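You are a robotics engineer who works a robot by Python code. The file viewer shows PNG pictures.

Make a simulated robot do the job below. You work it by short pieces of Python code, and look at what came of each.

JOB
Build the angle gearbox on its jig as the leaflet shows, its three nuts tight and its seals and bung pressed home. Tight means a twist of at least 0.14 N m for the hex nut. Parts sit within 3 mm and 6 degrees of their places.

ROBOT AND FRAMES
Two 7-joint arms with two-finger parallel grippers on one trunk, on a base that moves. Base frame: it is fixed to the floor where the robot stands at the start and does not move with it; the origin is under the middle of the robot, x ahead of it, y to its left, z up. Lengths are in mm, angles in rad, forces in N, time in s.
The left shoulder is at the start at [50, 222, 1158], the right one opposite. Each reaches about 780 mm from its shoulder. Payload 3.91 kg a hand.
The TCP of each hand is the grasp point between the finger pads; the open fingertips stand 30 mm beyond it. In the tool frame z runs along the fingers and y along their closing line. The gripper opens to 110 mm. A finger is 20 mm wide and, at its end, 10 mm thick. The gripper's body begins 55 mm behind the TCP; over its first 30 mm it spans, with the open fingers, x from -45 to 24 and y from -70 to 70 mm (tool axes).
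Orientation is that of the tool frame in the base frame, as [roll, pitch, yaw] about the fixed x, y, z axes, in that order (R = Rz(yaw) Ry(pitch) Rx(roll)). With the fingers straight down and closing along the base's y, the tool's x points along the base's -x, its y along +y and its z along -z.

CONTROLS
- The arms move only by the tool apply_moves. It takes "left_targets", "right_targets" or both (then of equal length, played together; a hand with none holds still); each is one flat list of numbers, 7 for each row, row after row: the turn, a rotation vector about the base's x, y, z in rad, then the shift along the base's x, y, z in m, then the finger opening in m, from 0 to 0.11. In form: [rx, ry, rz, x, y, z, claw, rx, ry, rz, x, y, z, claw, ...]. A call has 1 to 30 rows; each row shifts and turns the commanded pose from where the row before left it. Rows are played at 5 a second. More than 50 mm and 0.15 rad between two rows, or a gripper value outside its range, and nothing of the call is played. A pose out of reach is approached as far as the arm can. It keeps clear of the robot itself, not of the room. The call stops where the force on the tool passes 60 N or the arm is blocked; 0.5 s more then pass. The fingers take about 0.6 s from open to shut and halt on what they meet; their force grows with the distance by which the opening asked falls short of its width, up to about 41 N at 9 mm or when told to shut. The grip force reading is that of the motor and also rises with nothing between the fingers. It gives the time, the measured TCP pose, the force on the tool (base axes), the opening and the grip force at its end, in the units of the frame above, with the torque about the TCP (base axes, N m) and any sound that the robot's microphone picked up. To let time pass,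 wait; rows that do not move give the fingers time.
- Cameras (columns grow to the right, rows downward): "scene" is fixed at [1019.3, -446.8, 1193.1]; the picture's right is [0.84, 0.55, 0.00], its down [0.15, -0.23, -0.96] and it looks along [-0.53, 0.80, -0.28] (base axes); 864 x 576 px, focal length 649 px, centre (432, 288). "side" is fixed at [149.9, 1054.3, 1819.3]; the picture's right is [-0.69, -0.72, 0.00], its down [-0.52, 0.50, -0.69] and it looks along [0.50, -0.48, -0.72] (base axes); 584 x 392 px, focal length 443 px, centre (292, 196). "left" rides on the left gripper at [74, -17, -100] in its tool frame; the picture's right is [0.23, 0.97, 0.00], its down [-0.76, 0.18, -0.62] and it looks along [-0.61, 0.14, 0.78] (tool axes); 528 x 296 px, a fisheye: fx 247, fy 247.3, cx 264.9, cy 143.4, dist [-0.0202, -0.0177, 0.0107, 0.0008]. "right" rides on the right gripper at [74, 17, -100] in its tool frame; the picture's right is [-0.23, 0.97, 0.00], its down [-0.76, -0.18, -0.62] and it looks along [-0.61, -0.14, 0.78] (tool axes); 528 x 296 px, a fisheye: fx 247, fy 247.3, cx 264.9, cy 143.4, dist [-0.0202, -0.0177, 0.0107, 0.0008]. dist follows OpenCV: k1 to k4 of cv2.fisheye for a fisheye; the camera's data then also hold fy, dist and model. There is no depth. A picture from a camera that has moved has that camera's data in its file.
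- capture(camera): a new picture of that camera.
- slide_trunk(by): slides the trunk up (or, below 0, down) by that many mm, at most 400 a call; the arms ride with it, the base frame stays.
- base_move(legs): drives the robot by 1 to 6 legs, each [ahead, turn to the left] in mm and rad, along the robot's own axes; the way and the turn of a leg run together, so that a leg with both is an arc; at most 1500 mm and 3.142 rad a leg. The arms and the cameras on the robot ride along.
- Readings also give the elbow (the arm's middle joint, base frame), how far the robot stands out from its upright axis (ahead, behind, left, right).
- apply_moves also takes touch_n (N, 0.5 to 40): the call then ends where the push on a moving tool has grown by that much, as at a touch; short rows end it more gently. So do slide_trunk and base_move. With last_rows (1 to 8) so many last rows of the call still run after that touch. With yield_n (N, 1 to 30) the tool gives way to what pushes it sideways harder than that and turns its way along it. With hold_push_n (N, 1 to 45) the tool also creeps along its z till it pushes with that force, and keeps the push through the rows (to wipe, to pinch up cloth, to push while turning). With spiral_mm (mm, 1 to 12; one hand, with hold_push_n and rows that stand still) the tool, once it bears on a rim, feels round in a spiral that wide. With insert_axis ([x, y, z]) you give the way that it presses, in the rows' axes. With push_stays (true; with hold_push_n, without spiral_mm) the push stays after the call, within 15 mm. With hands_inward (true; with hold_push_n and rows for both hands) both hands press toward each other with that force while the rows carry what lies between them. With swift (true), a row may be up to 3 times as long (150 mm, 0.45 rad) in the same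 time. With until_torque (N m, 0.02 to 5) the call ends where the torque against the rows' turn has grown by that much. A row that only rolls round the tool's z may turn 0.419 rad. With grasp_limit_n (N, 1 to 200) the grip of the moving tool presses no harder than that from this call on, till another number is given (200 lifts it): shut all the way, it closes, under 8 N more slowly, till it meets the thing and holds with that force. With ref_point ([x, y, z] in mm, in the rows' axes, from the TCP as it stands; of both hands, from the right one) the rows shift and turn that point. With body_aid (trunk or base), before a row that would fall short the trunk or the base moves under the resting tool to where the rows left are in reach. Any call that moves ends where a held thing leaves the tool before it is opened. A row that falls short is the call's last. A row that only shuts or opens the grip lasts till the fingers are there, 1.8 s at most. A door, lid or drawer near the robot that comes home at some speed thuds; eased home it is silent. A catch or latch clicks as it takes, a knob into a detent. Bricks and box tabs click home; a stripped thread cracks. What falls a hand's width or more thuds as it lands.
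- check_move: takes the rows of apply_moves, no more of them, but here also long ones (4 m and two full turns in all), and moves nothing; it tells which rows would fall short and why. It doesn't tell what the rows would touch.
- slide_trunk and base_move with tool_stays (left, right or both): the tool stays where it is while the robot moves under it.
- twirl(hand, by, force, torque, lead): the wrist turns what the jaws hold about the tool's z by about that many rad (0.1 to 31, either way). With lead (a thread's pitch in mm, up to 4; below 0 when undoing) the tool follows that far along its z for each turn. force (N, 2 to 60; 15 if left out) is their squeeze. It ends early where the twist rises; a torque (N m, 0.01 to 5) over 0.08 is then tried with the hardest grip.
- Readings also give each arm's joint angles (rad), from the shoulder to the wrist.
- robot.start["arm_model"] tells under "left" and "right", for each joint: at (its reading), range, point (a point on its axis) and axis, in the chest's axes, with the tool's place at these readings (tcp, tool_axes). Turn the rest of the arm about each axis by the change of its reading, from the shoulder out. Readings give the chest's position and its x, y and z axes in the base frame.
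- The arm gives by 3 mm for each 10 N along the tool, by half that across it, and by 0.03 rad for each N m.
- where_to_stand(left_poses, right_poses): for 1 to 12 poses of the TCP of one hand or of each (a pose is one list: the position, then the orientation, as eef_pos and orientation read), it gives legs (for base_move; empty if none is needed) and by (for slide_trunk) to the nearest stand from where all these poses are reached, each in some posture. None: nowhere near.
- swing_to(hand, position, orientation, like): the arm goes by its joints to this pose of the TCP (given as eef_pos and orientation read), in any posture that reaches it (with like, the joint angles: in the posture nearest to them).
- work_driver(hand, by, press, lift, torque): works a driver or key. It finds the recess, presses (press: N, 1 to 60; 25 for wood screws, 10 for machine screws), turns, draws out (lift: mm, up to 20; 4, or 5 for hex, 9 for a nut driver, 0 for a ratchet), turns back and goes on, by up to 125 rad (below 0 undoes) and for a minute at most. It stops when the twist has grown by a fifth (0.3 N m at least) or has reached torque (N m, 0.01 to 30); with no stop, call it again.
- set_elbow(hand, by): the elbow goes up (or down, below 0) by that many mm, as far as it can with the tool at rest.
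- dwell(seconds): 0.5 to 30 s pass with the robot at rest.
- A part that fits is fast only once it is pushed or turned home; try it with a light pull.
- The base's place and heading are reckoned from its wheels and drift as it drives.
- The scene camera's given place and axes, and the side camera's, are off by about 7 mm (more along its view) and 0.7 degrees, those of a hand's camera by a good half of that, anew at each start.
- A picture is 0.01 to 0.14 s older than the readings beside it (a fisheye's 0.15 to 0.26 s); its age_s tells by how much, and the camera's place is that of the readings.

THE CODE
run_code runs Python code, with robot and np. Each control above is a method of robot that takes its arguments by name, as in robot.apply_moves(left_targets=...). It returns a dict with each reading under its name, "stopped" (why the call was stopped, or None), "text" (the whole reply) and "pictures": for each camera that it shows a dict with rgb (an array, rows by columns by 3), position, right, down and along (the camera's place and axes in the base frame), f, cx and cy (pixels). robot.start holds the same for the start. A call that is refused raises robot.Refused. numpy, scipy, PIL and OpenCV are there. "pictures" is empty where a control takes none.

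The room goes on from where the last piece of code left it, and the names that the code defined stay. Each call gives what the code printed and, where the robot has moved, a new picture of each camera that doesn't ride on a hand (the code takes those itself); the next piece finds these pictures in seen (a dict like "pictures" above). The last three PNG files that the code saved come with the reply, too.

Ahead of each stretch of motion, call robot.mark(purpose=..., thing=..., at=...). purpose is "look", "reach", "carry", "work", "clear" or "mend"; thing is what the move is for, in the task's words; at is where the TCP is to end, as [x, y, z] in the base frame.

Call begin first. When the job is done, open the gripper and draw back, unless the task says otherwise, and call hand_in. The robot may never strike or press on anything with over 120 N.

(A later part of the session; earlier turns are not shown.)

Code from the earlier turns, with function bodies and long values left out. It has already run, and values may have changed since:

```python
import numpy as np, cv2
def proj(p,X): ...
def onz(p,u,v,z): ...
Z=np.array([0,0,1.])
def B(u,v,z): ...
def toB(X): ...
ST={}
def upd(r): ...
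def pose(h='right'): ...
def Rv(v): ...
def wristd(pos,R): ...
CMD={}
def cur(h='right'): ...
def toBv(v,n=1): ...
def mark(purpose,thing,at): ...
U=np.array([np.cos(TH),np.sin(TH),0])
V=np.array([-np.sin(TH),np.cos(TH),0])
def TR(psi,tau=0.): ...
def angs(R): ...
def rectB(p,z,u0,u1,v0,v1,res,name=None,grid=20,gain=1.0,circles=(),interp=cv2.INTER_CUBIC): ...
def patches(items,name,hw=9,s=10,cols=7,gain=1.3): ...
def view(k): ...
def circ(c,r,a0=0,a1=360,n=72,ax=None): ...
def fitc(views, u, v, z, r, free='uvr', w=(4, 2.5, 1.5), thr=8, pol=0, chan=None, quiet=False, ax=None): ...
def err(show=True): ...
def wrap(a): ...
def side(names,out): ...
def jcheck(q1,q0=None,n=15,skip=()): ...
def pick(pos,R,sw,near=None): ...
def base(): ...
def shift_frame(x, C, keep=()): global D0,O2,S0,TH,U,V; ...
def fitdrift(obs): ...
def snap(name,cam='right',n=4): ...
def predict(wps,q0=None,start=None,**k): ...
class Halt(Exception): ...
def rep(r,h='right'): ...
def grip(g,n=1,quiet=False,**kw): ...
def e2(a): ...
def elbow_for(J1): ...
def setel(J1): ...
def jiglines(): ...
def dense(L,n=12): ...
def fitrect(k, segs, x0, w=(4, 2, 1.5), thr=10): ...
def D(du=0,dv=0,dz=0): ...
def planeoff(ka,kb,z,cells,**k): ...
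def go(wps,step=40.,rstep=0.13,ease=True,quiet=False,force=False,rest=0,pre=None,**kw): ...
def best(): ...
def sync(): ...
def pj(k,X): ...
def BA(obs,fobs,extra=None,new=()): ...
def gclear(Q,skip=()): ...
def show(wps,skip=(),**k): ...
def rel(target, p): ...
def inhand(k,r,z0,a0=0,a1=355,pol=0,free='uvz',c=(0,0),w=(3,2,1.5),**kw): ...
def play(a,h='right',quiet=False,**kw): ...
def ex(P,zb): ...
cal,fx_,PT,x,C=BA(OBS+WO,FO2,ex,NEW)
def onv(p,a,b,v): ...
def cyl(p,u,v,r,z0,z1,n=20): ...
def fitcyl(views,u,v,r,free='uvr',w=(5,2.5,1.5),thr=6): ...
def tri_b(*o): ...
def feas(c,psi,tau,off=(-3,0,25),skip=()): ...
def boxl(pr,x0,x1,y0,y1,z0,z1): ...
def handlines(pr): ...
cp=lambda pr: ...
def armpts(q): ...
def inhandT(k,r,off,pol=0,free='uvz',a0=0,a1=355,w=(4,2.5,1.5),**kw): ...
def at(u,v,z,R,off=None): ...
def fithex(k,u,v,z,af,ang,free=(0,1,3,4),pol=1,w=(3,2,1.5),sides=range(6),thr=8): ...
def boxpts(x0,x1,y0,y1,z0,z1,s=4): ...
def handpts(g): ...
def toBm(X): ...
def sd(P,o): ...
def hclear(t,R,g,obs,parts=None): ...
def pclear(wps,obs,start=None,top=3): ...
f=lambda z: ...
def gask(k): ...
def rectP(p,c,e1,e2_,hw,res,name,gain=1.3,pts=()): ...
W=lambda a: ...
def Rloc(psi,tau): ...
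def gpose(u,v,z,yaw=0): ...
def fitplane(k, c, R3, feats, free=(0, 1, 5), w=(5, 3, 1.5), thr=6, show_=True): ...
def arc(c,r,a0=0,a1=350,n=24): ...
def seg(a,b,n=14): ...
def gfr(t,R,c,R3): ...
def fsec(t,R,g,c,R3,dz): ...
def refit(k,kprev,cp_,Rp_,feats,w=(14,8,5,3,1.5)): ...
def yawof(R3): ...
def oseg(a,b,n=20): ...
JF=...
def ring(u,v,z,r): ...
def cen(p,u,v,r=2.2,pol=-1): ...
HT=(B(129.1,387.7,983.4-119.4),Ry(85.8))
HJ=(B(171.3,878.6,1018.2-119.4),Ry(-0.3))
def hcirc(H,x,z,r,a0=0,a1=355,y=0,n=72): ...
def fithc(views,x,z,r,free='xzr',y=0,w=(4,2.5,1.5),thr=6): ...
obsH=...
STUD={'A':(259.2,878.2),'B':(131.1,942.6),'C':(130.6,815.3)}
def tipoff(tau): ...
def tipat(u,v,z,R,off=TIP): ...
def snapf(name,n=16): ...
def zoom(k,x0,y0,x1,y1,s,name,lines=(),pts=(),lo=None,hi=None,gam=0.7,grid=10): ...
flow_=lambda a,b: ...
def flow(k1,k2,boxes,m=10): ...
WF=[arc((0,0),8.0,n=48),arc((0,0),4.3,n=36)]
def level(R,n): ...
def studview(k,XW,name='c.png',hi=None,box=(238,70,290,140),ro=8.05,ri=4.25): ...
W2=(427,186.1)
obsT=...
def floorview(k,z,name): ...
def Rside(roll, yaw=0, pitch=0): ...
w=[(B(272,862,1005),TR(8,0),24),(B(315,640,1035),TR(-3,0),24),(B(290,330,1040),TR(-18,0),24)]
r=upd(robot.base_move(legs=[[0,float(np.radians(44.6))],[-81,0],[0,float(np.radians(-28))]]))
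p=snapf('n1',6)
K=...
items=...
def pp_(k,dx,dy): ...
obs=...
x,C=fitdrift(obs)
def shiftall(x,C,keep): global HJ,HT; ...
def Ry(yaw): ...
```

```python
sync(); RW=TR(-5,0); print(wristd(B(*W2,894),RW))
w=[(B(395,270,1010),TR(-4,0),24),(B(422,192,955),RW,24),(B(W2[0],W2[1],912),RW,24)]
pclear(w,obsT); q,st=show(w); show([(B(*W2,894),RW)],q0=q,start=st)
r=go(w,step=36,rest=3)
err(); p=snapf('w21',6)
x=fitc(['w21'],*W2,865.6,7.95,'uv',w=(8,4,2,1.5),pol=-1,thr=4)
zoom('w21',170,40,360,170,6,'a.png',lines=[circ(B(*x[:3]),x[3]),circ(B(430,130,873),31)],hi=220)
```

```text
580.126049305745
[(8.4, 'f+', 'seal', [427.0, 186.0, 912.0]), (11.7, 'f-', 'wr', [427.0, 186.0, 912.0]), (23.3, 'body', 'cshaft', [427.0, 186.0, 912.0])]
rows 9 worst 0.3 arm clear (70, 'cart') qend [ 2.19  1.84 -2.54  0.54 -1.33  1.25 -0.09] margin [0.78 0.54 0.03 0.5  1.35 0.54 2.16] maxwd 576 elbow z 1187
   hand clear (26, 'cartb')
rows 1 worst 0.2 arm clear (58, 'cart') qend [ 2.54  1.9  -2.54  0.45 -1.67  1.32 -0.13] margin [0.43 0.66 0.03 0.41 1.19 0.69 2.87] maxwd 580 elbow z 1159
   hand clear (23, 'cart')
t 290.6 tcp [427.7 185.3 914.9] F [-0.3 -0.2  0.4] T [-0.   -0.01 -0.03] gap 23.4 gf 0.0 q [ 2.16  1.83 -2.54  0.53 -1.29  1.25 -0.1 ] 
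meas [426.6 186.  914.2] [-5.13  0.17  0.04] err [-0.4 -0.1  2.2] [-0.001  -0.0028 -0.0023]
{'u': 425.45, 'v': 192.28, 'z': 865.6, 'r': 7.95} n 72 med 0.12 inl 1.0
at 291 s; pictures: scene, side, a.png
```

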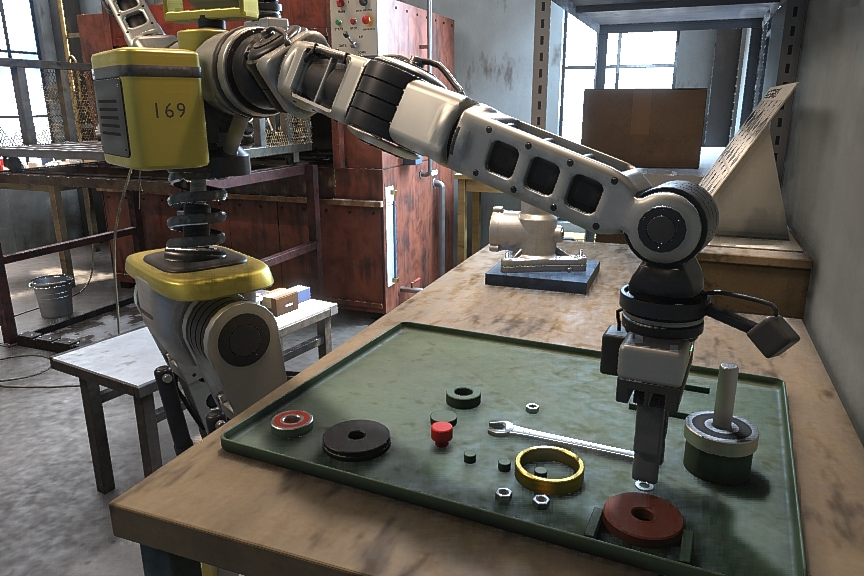

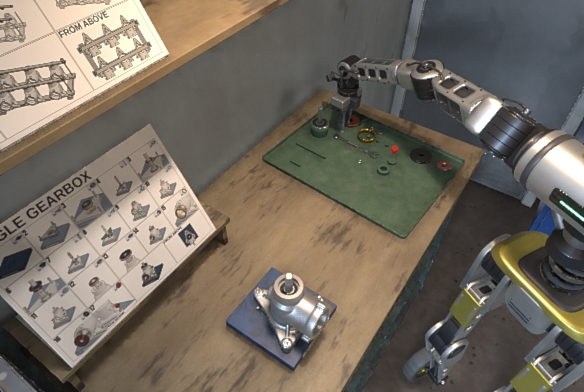

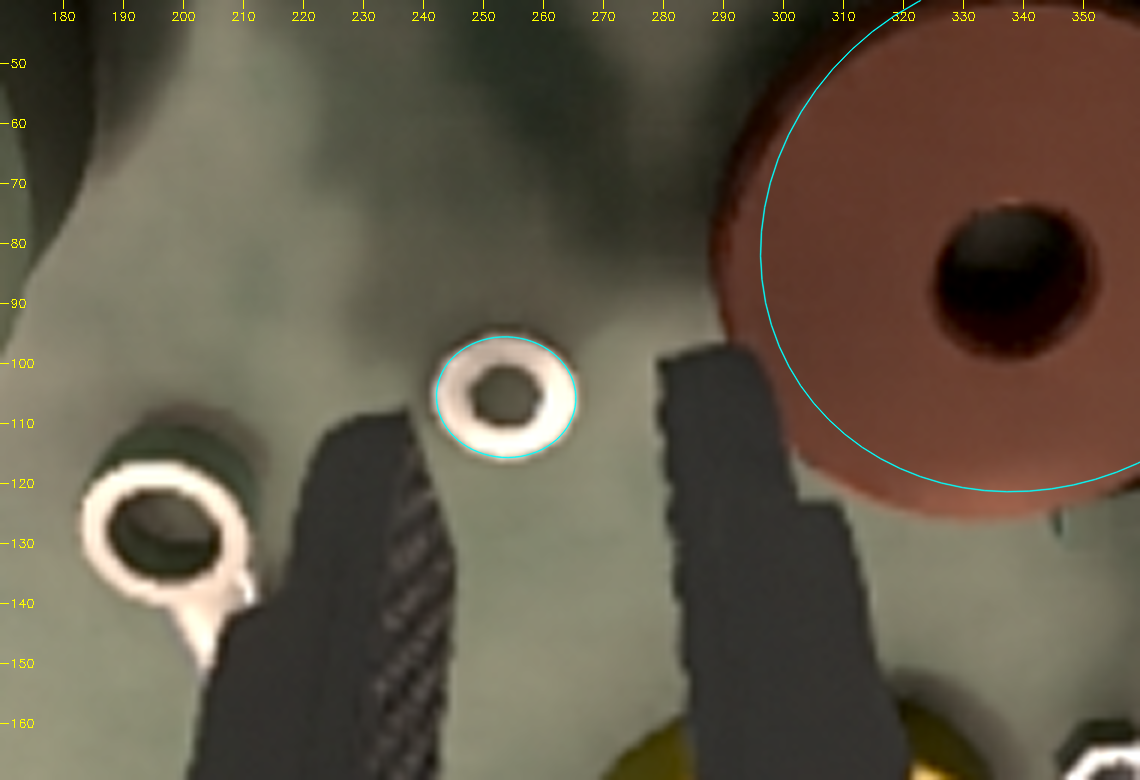

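```python
t,R=view('w21')['tcp']; p0,R0,_=cur()
tg=B(425.5,192.0,0)
r=go([(B(425.5,191.8,901),RW,21),(B(425.5,191.8,897.5),RW,21)],step=6,rest=2)
p=snapf('w22',6); t,R=p['tcp']
x=fitc(['w22'],*x[:2],865.6,7.95,'uv',w=(5,2,1.5),pol=-1,thr=4); X=R.T@(B(*x[:3])-t); print(X); err()
p0,R0,_=cur(); sh=R[:,1]*(X[1]+0.4)
r=go([(p0+sh-Z*1.5,R0),(p0+sh-Z*8,R0)],step=2,ease=False,touch_n=4)
r=play([[0,0,0,0,0,-0.001,0.021]]*2+[[0,0,0,0,0,0,0.021]]*2)
p=snapf('w23',6)
X,x=inhandT('w23',7.95,(0,-0.4,28.6),pol=-1,free='uv',w=(6,3,1.5),thr=4)
zoom('w23',215,70,315,150,9,'a.png',lines=[circ(B(*x[:3]),x[3])],hi=220); err()
```

```text
t 291.7 tcp [426.6 191.4 899. ] F [ 0.4 -0.8  0.3] T [-0.01  0.02  0.03] gap 21.5 gf 0.1 q [ 2.38  1.88 -2.58  0.52 -1.48  1.27 -0.09] 
{'u': 424.16, 'v': 190.55, 'z': 865.6, 'r': 7.95} n 72 med 0.13 inl 1.0
[ 0.51201921  0.40420925 34.66518496]
meas [423.6 191.  900.3] [-5.06  0.1   0.02] err [-1.9 -0.8  2.8] [-0.0005 -0.0017 -0.001 ]
t 293.6 tcp [427.1 190.3 893.4] F [ 1.1  0.2 -0.5] T [ 0.    0.   -0.02] gap 21.5 gf 0.1 q [ 2.49  1.91 -2.52  0.5  -1.65  1.3  -0.1 ] stopped in row 5 (right hand): the force on the tool changed by as much as was asked; the commanded pose now lies on the row's line, as far along as the tool got
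t 295.0 tcp [425.4 192.  894.1] F [0.9 0.4 1.6] T [0.04 0.03 0.02] gap 21.5 gf 0.1 q [ 2.52  1.93 -2.47  0.51 -1.73  1.32 -0.09] 
{'u': 424.7, 'v': 190.71, 'z': 865.08, 'r': 7.95} n 72 med 0.16 inl 1.0
   in tool [ 1.88 -0.23 28.61]
meas [422.7 190.7 893.7] [-5.04  0.24  0.06] err [-2.8 -0.7  2.4] [-0.0014 -0.004  -0.0006]
at 295 s; pictures: scene, side, a.png
```

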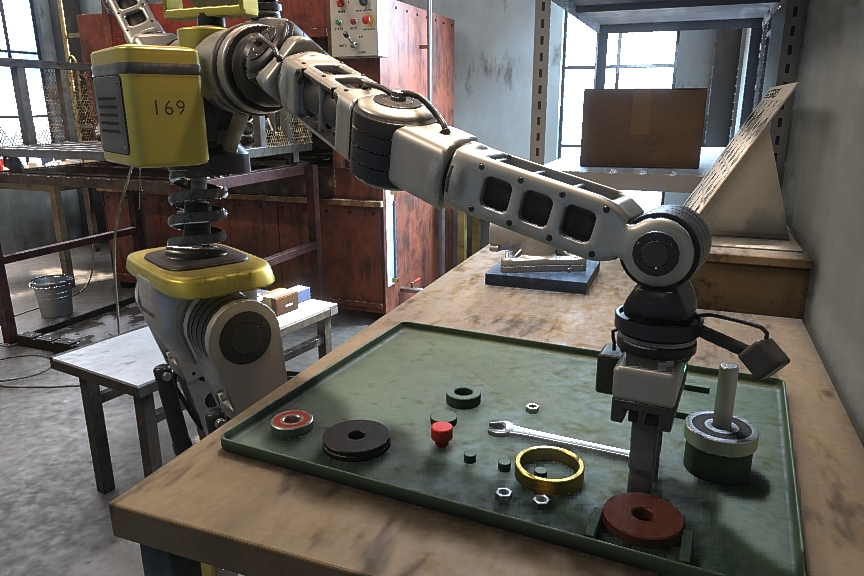

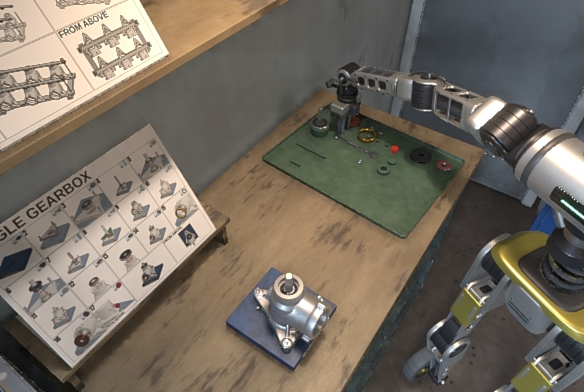

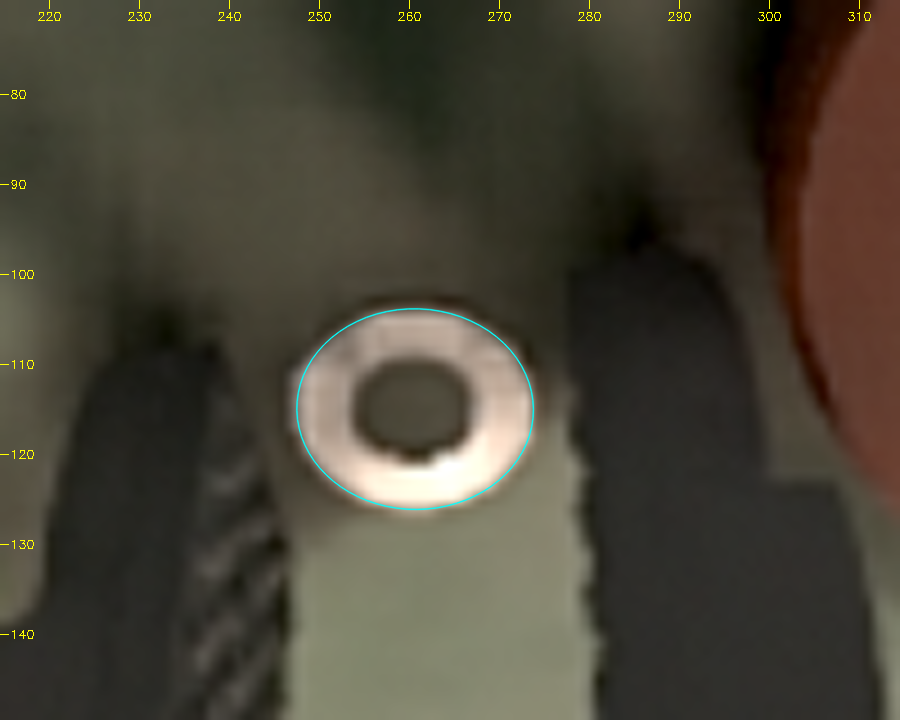

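```python
r=play([[0,0,0,0,0,-0.0014,0.021],[0,0,0,0,0,0,0.021]]+[[0,0,0,0,0,0,0.0125]]*3,grasp_limit_n=6)
def washerfit(k,x0=1.5):
    p=view(k); t,R=p['tcp']; R3=np.stack([R[:,0],-R[:,1],-R[:,2]],1)
    cw,Rw,L=fitplane(k,t+R@np.array([x0,-0.3,28.]),R3,WF,free=(0,1,3,4),w=(3,2,1.5),thr=4)
    print(R.T@(cw-t),R.T@Rw[:,2]); zoom(k,215,70,315,150,9,'a.png',lines=L,hi=220); return R.T@(cw-t),R.T@Rw[:,2]
if ST['right_finger_gap']>13.8:
    p0,R0,_=cur(); mark('carry','washer',B(*STUD['C'],946))
    r=go([(p0+Z*6,R0),(p0+Z*28,R0)],step=8,rest=2)
p=snapf('w24',8); XW,nW=washerfit('w24'); err()
```

```text
t 296.3 tcp [423.5 191.8 893.9] F [-1.6  0.8  5. ] T [-0.    0.06  0.01] gap 14.4 gf 8.4 q [ 2.54  1.93 -2.49  0.49 -1.73  1.32 -0.11] 
t 297.6 tcp [426.3 191.2 919.6] F [ 0.1 -0.3  0. ] T [-0.01 -0.01  0.  ] gap 14.5 gf 9.1 q [ 2.41  1.96 -2.25  0.61 -1.84  1.41 -0.05] 
plane w24 [ 1.47 -0.34  0.  ] [ 1.23 -4.56  0.  ] 73 0.37 0.77
[ 2.96904947  0.03744292 28.        ] [-0.07942619  0.02147037 -0.9966095 ]
meas [424.4 190.9 920.2] [-4.86  0.14 -0.01] err [-1.  -0.5  2.3] [-0.0001 -0.0024  0.0024]
at 298 s; pictures: scene, side, a.png
```

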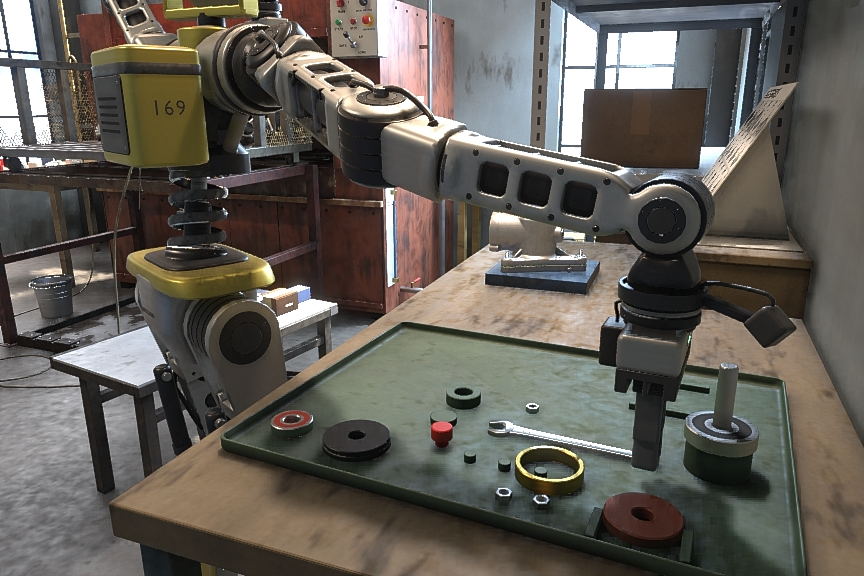

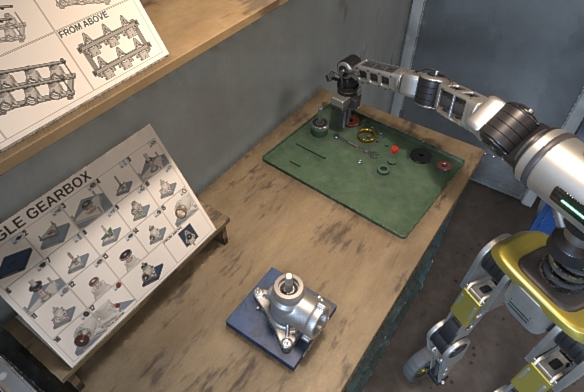

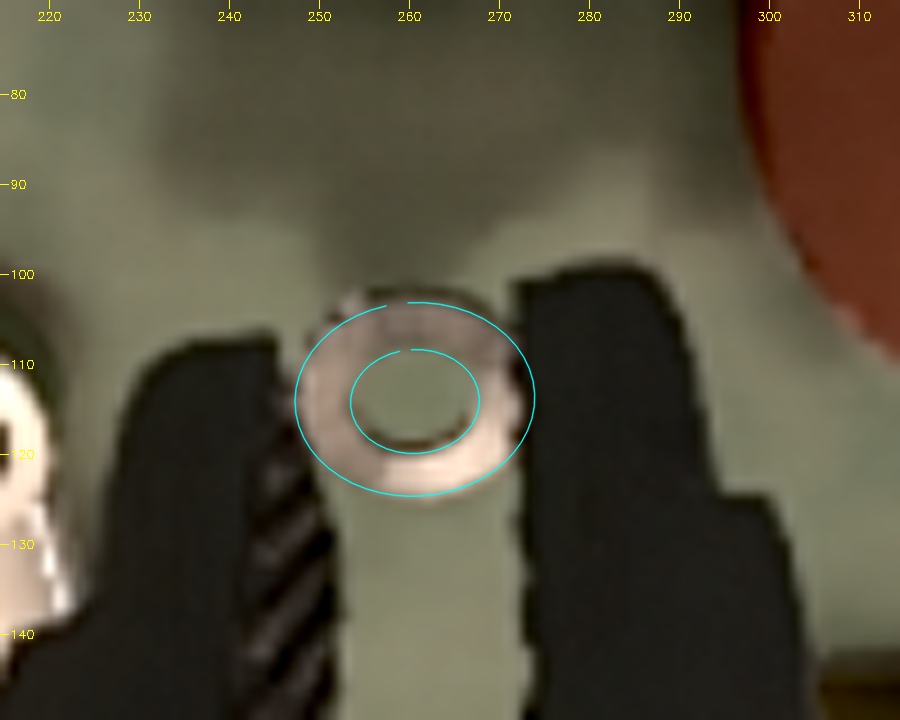

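```python
XW=np.array([2.7,-0.1,28.4]); sC=(131.2,815.2)
for tau in(3,6,9):
    print(tau,[(psi,)+hclear(tipat(*sC,919,TR(psi,tau),XW),TR(psi,tau),22,obsH)[0] for psi in(94,98,102,106)])
RC=TR(100,7)
w=[(B(395,215,985),TR(2,0)),(B(340,400,1010),TR(35,2)),(B(230,640,1005),TR(75,5)),(B(142,770,995),TR(98,7)),(tipat(sC[0],sC[1]-4,958,RC,XW),RC),(tipat(*sC,943,RC,XW),RC)]
pclear(w,dict(obsH,**obsT),top=5); q,st=show(w)
a,Q,worst,cl,pp=predict(w); print(Q.round(2))
```

```text
3 [(94, 4.0, 'cam', 'shaft'), (98, 8.8, 'cam', 'shaft'), (102, 6.3, 'body', 'neck'), (106, 2.5, 'body', 'neck')]
6 [(94, 2.5, 'cam', 'shaft'), (98, 7.3, 'cam', 'shaft'), (102, 10.7, 'body', 'neck'), (106, 6.9, 'body', 'neck')]
9 [(94, 1.0, 'cam', 'shaft'), (98, 5.9, 'cam', 'shaft'), (102, 10.3, 'cam', 'shaft'), (106, 11.4, 'body', 'neck')]
[(13.6, 'f+', 'boss', [132.0, 809.0, 971.0]), (17.3, 'body', 'neck', [132.0, 809.0, 971.0]), (17.4, 'cam', 'shaft', [132.0, 809.0, 971.0]), (17.5, 'f-', 'boss', [132.0, 809.0, 971.0]), (21.1, 'f+', 'body', [132.0, 808.0, 977.0])]
rows 19 worst 0.1 arm clear (59, 'jshaft') qend [ 1.81  0.77 -2.2   1.68 -1.45  0.98  0.16] margin [0.72 0.41 0.26 0.56 1.   0.35 2.72] maxwd 557 elbow z 1168
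   hand clear (7, 'jboss')
[[ 2.24  2.01 -2.07  0.78 -1.85  1.47 -0.  ]
 [ 2.09  2.08 -1.88  1.03 -1.86  1.57  0.05]
 [ 2.06  2.13 -1.84  1.2  -1.86  1.62  0.05]
 [ 2.05  2.15 -1.84  1.36 -1.85  1.64  0.07]
 [ 2.06  2.14 -1.86  1.5  -1.84  1.66  0.1 ]
 [ 2.07  2.11 -1.91  1.62 -1.82  1.65  0.13]
 [ 2.08  2.06 -1.96  1.71 -1.8   1.64  0.15]
 [ 2.1   2.01 -2.02  1.79 -1.78  1.61  0.18]
 [ 2.11  1.95 -2.08  1.85 -1.76  1.57  0.2 ]
 [ 2.12  1.86 -2.14  1.9  -1.73  1.52  0.23]
 [ 2.12  1.75 -2.2   1.93 -1.7   1.46  0.25]
 [ 2.12  1.62 -2.26  1.95 -1.67  1.38  0.27]
 [ 2.1   1.48 -2.29  1.96 -1.63  1.29  0.28]
 [ 2.06  1.34 -2.3   1.95 -1.59  1.21  0.28]
 [ 2.02  1.21 -2.29  1.94 -1.56  1.14  0.28]
 [ 1.97  1.07 -2.26  1.91 -1.53  1.09  0.27]
 [ 1.92  0.94 -2.23  1.84 -1.49  1.04  0.22]
 [ 1.85  0.8  -2.19  1.71 -1.44  1.02  0.17]
 [ 1.81  0.77 -2.2   1.68 -1.45  0.98  0.16]]
at 298 s; pictures: none, as the robot has not moved
```

```python
RC=TR(101,7); w[-2]=(tipat(sC[0],sC[1]-4,958,RC,XW),RC); w[-1]=(tipat(*sC,943,RC,XW),RC)
r=go(w,step=40,rest=3)
err(); p=snapf('w25'); studview('w25',XW,box=(235,60,295,135))
cj,Rj,Lj=fitplane('w25',B(190.5,879,885.2),Ry(0),JF,free=(0,1,2,5),w=(4,2.5,1.5),thr=10); print(toB(cj),yawof(Rj))
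zoom('w25',0,0,528,296,2,'d.png',lines=Lj,grid=50,lo=0,hi=230)
```

```text
t 302.1 tcp [132.3 809.3 974. ] F [-0.3  0.   0.8] T [-0.   -0.03  0.01] gap 14.5 gf 8.9 q [ 1.74  0.81 -2.06  1.69 -1.52  1.07  0.16] 
meas [131.2 809.1 975.1] [100.73   7.2    0.17] err [-1.3 -0.1  4.2] [ 0.0039 -0.0023 -0.0047]
held [130.  815.2 947.2] px below [[261.6 101.1]] [[262.3  93.6]] z other -1.1
plane w25 [-0.37  4.44  0.71] [ 0.    0.   -0.22] 28 0.19 0.96
[190.1 883.4 885.9] -0.2185491503008472
at 302 s; pictures: scene, side, c.png, d.png
```

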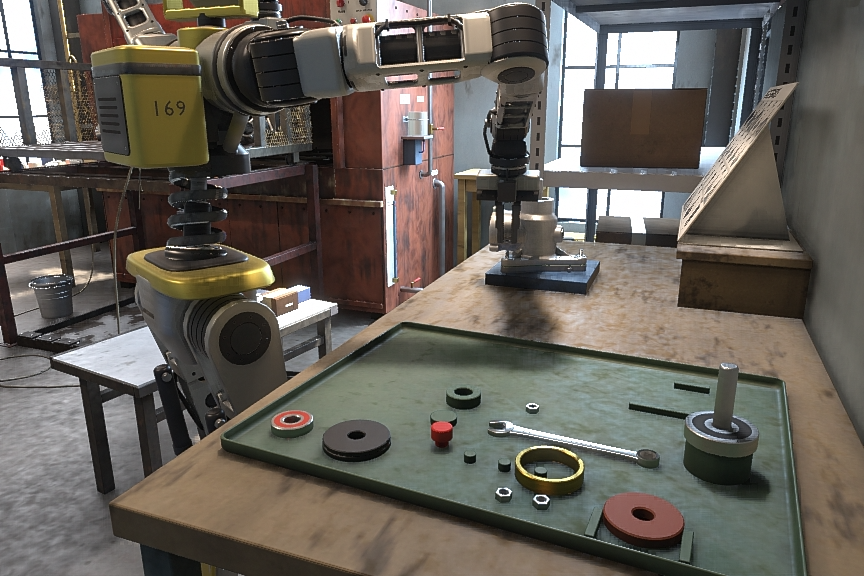

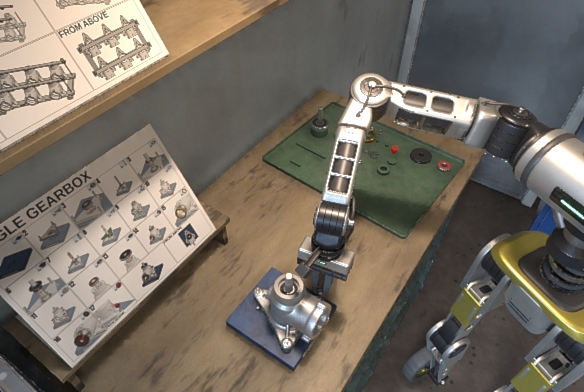

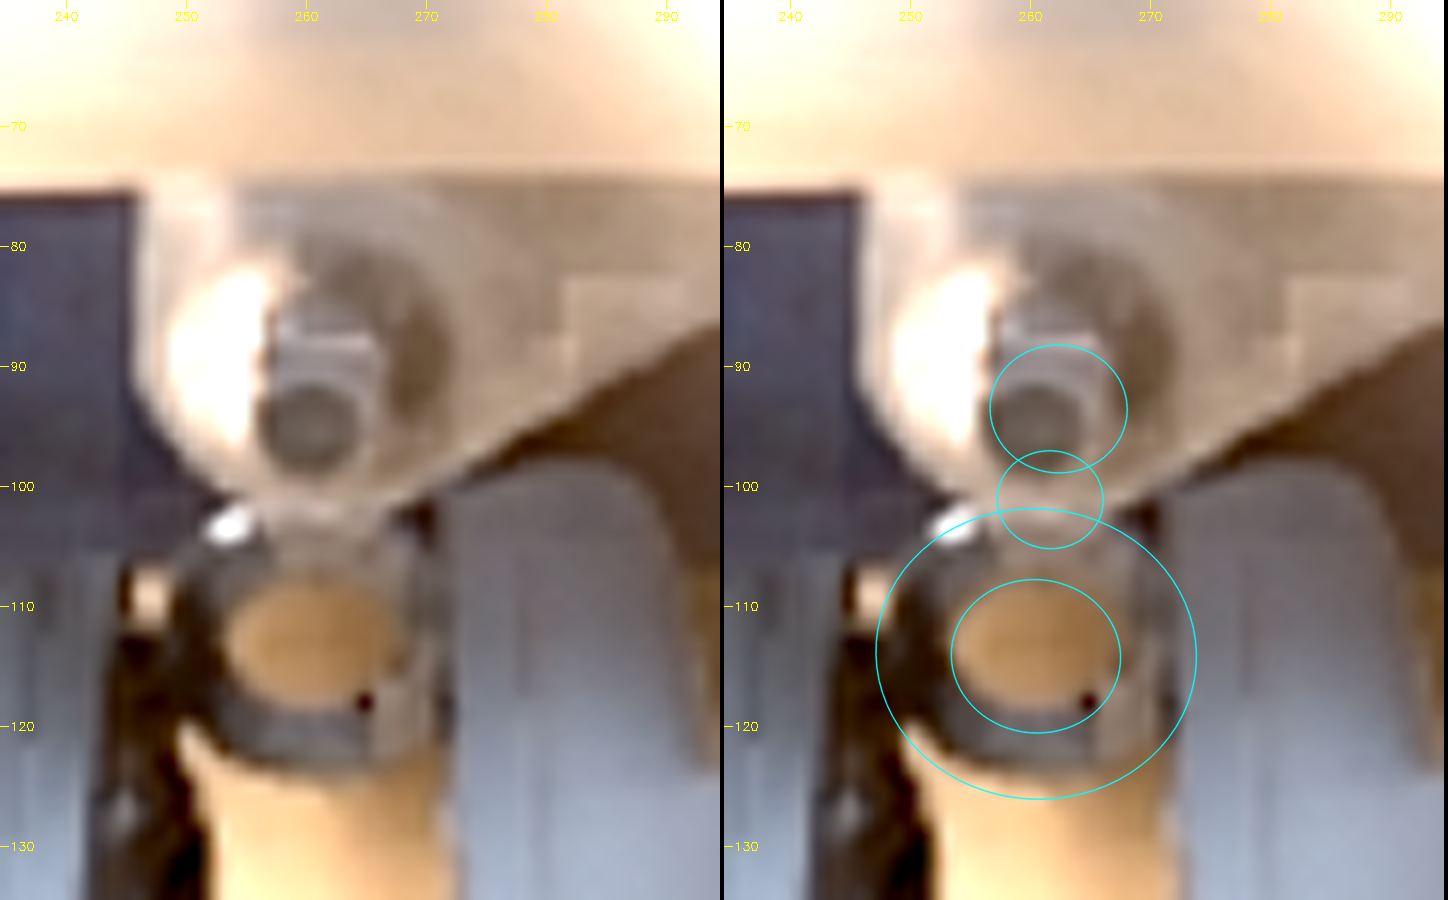

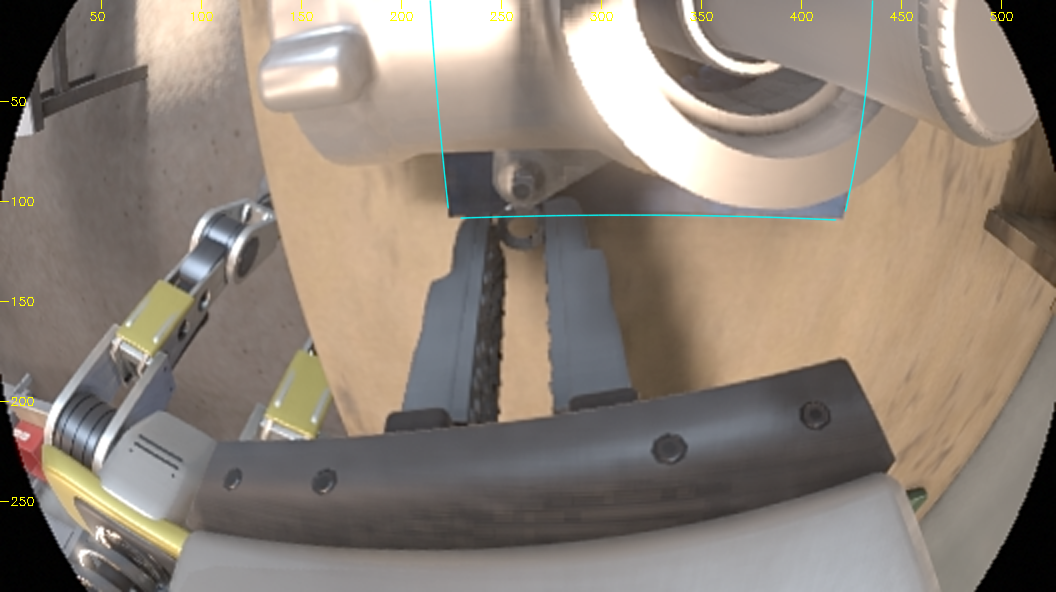

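```python
t,R=view('w25')['tcp']; XW=np.array([3.25,-0.1,28.4]); cw=t+R@XW
S_=onz(view('w25'),260.3,95.2,926.4); print(toB(S_),toB(cw))
sh=D(-0.5,4.6,0); shiftall(np.array([sh[0],sh[1],0.]),np.zeros(3),('w25','w24','w23','w22','w21'))
d=S_-cw; d[2]+=4.5; print(toBv(d))
p0,R0,_=cur(); dh=d*[1,1,0]
r=go([(p0+dh+Z*d[2]*0.4,R0),(p0+d,R0)],step=5,rest=2)
p=snapf('w26'); studview('w26',XW,box=(235,75,295,140)); err(); sync()
```

```text
[129.3 819.7 926.4] [129.9 815.8 947.3]
[ -0.6   4.  -16.4]
t 303.4 tcp [131.8 808.5 956.8] F [-0.4 -1.3 -0.1] T [-0.04 -0.02  0.  ] gap 14.5 gf 8.9 q [ 1.69  0.78 -2.07  1.65 -1.54  1.03  0.17] 
held [129.1 813.9 927.4] px below [[260.3 112.5]] [[261.2 103.1]] z other 1.7
meas [130.4 807.2 955.1] [100.72   7.17   0.06] err [-1.9 -1.3  0.7] [ 0.0032 -0.0005 -0.0048]
at 303 s; pictures: scene, side, c.png
```

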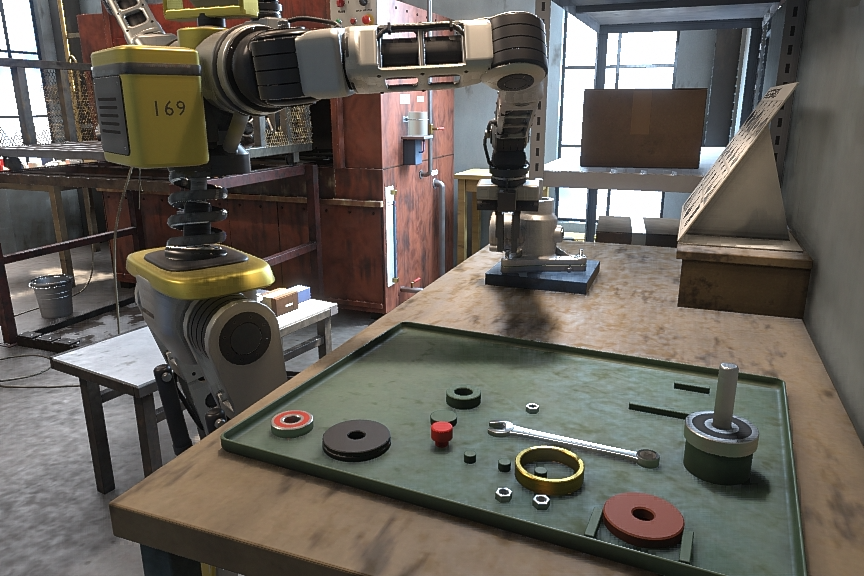

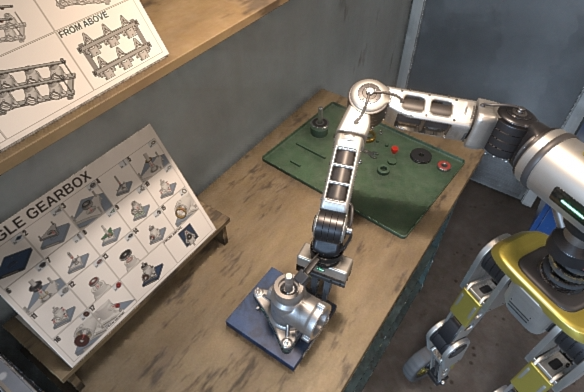

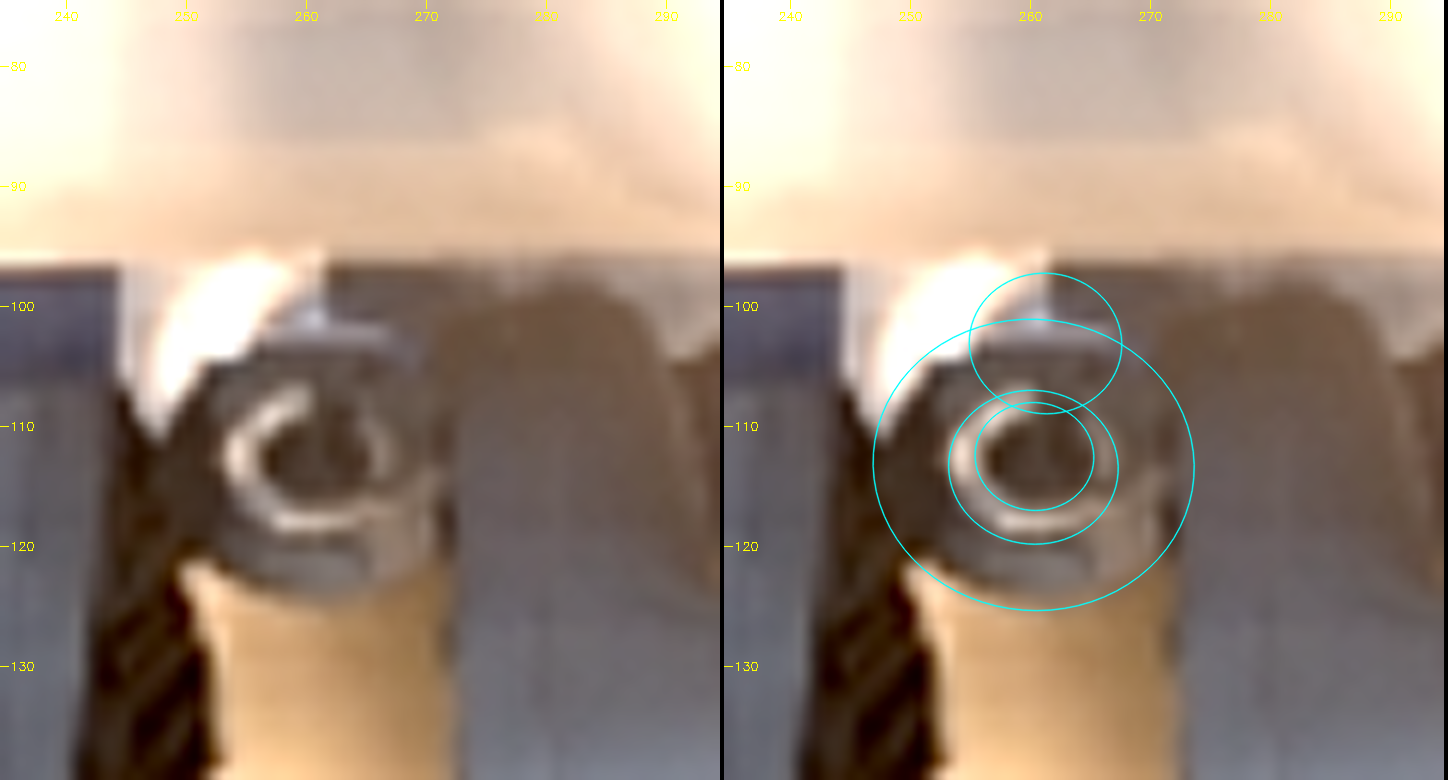

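```python
p0,R0,_=cur()
r=go([(p0+D(0.2,0,-9.5),R0)],step=2.0,ease=False,touch_n=2.5)
p=snapf('w27'); studview('w27',XW,box=(235,80,295,145)); err()
```

```text
t 304.7 tcp [131.6 808.9 946.2] F [-0.6 -0.4 -0.6] T [-0.04  0.07 -0.03] gap 14.5 gf 8.7 q [ 1.67  0.78 -2.07  1.64 -1.55  1.01  0.16] 
held [129.8 816.3 918.3] px below [[259.7 119.1]] [[260.7 108.6]] z other 0.1
meas [131.2 809.6 946.1] [100.78   7.22   0.03] err [-0.4  1.4 -0.3] [0.0018 0.0012 0.0005]
at 305 s; pictures: scene, side, c.png
```

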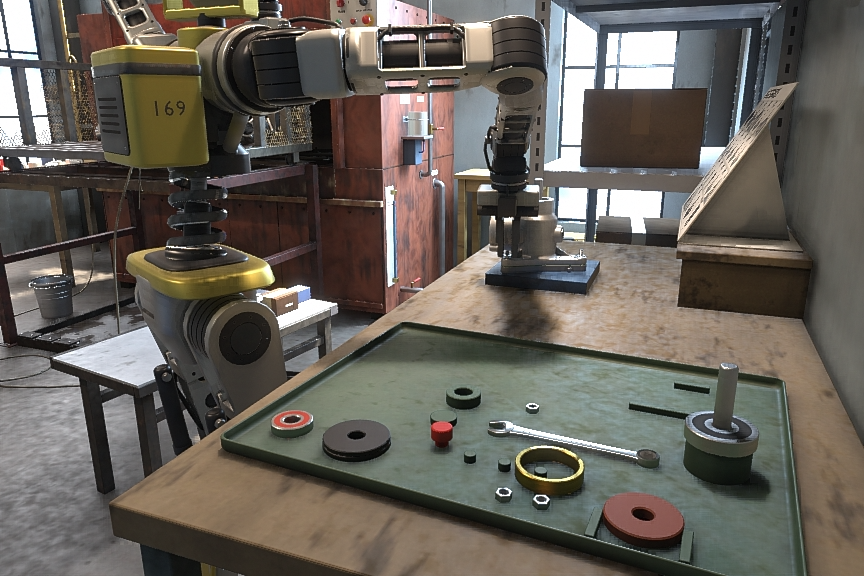

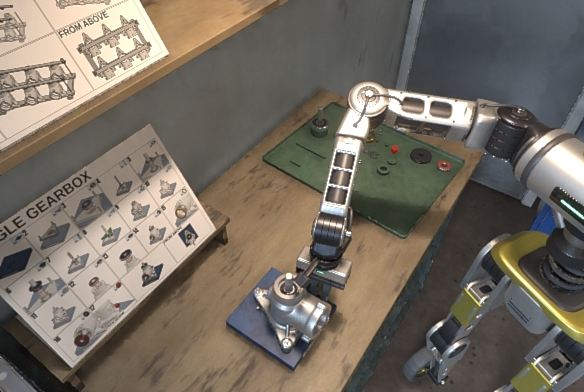

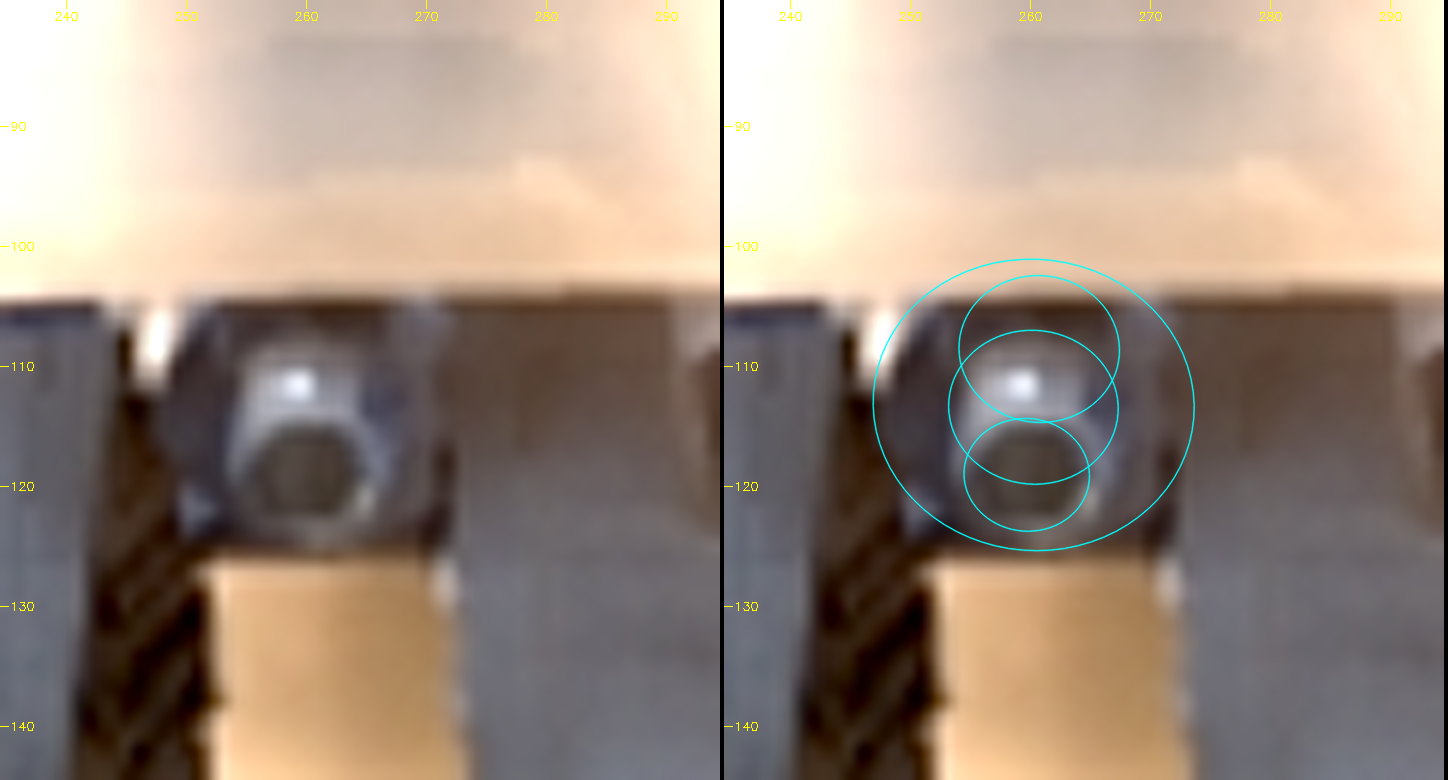

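```python
p0,R0,_=cur()
mark('clear','washer',p0+Z*24)
r=play([[0,0,0,0,0,0,0.021]],grasp_limit_n=200)
r=go([(p0+Z*12+D(0,-1,0),R0,22),(p0+Z*26+D(0,-8,0),R0,24)],step=12,rest=2)
p=snapf('w28',8); zoom('w28',215,50,305,140,8,'a.png',hi=220)
best_=None
for a0 in(0,15,30,45):
    x=fithex('n1',299.3,294.2,870.5,13,a0,free=(0,1,3,4),pol=-1)
rectB(dict(view('n1'),rgb=view('n1')['rgb'].astype(np.uint8)),870.5,280,320,275,315,0.06,'b.png',grid=10)
side(['a.png','b.png'],'c.png')
```

```text
t 305.3 tcp [131.8 809.  946.2] F [ 0.3 -0.   1. ] T [0.01 0.01 0.02] gap 21.7 gf 0.1 q [ 1.67  0.78 -2.07  1.64 -1.55  1.01  0.16] 
t 306.8 tcp [132.7 802.1 970.4] F [-0.4  0.7  0.8] T [ 0.    0.01 -0.01] gap 24.4 gf 0.1 q [ 1.72  0.82 -2.06  1.69 -1.53  1.07  0.17] 
hex n1 [299.03 299.75 870.5   13.41  -2.04] 48 0.19
hex n1 [298.96 299.57 870.5   13.17  18.42] 48 0.12
hex n1 [295.55 303.25 870.5   18.81 145.68] 5 0.28
hex n1 [298.99 299.56 870.5   13.08  80.02] 48 0.12
at 307 s; pictures: scene, side, c.png
```

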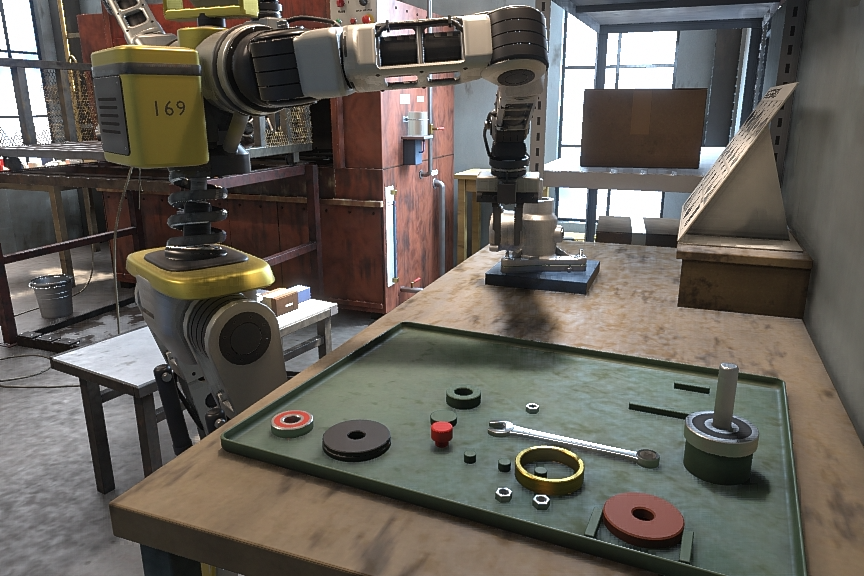

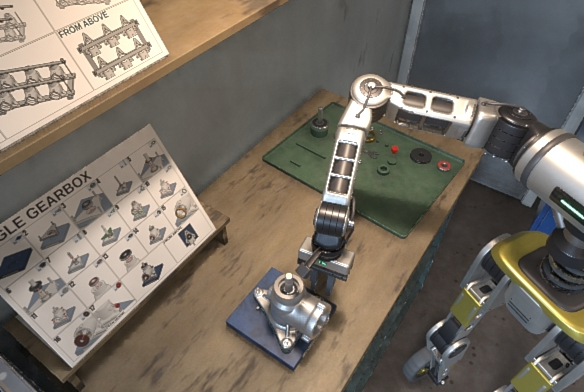

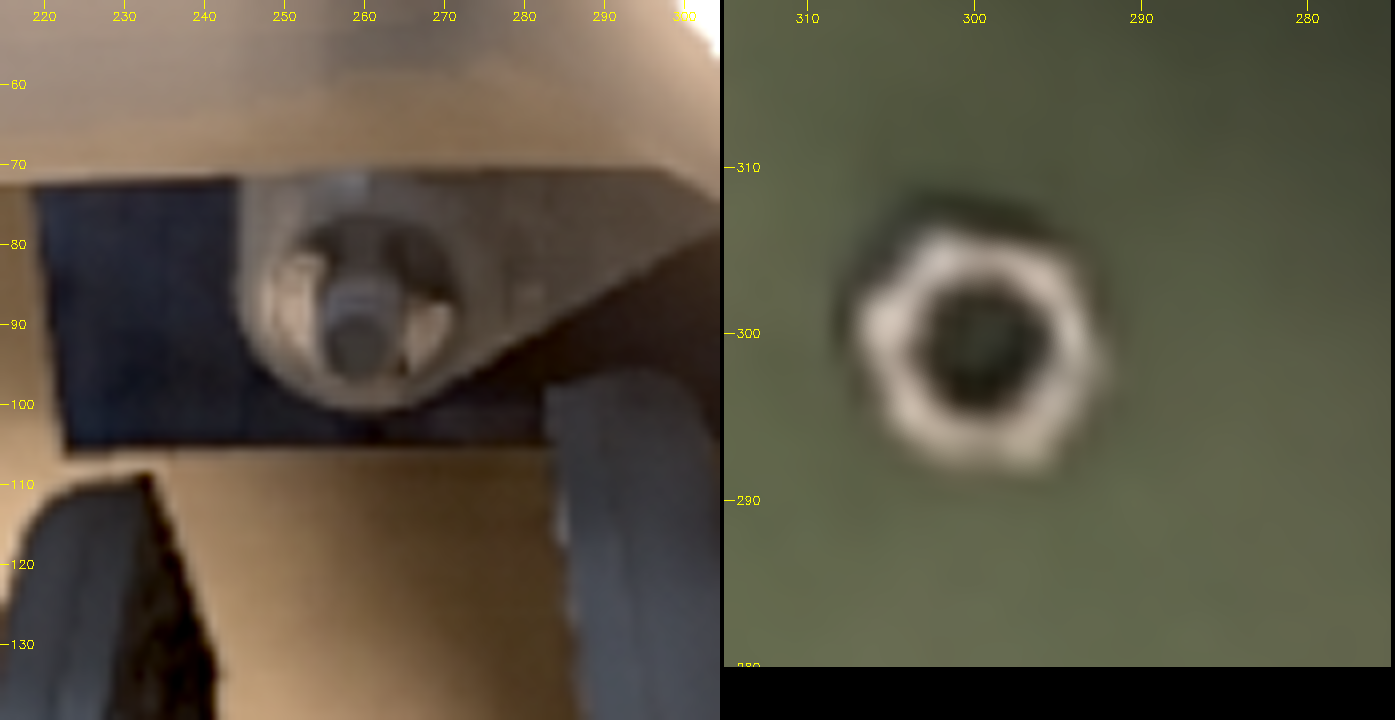

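```python
N1=(299,299.3); RN=TR(20,0)
w=[(B(140,770,990),TR(98,6),24),(B(225,600,995),TR(72,3),24),(B(290,380,955),TR(32,0),24),(B(N1[0],N1[1]+6,925),RN,24),(B(*N1,914),RN,24)]
pclear(w,obsH); show(w)
mark('reach','hex nut',B(*N1,895))
r=go(w,step=40,rest=3)
err(); p=snapf('u1',6)
x=fithex('u1',*N1,870.5,13,20,free=(0,1,3,4),pol=-1,w=(5,3,2,1.5))
def hexl(x): return np.array([B(*(x[:2]+e2(x[4]+60*i)*x[3]/np.sqrt(3)),x[2]) for i in range(7)])
zoom('u1',215,60,315,140,9,'a.png',lines=[hexl(x)],hi=230)
```

```text
[(20.8, 'cam', 'shaft', [133.0, 795.0, 976.0]), (26.4, 'f+', 'boss', [133.0, 795.0, 976.0]), (30.9, 'f+', 'body', [133.0, 795.0, 976.0])]
rows 14 worst 0.0 arm clear (88, 'jshaft') qend [ 1.93  2.31 -2.08  1.69 -1.84  1.37  0.2 ] margin [0.99 0.26 0.41 0.47 1.02 0.53 2.69] maxwd 419 elbow z 1167
   hand clear (27, 'jig')
t 310.3 tcp [298.1 299.3 914.4] F [-0.8 -0.5 -0.4] T [-0.   -0.01 -0.01] gap 24.4 gf 0.0 q [ 1.91  2.3  -2.08  1.69 -1.83  1.35  0.21] 
meas [298.9 298.2 915.8] [20.24 -0.03  0.08] err [-0.1 -1.1  1.8] [-0.0015  0.0001  0.0042]
hex u1 [299.31 296.72 870.5   12.89  20.55] 48 0.17
at 310 s; pictures: scene, side, a.png
```

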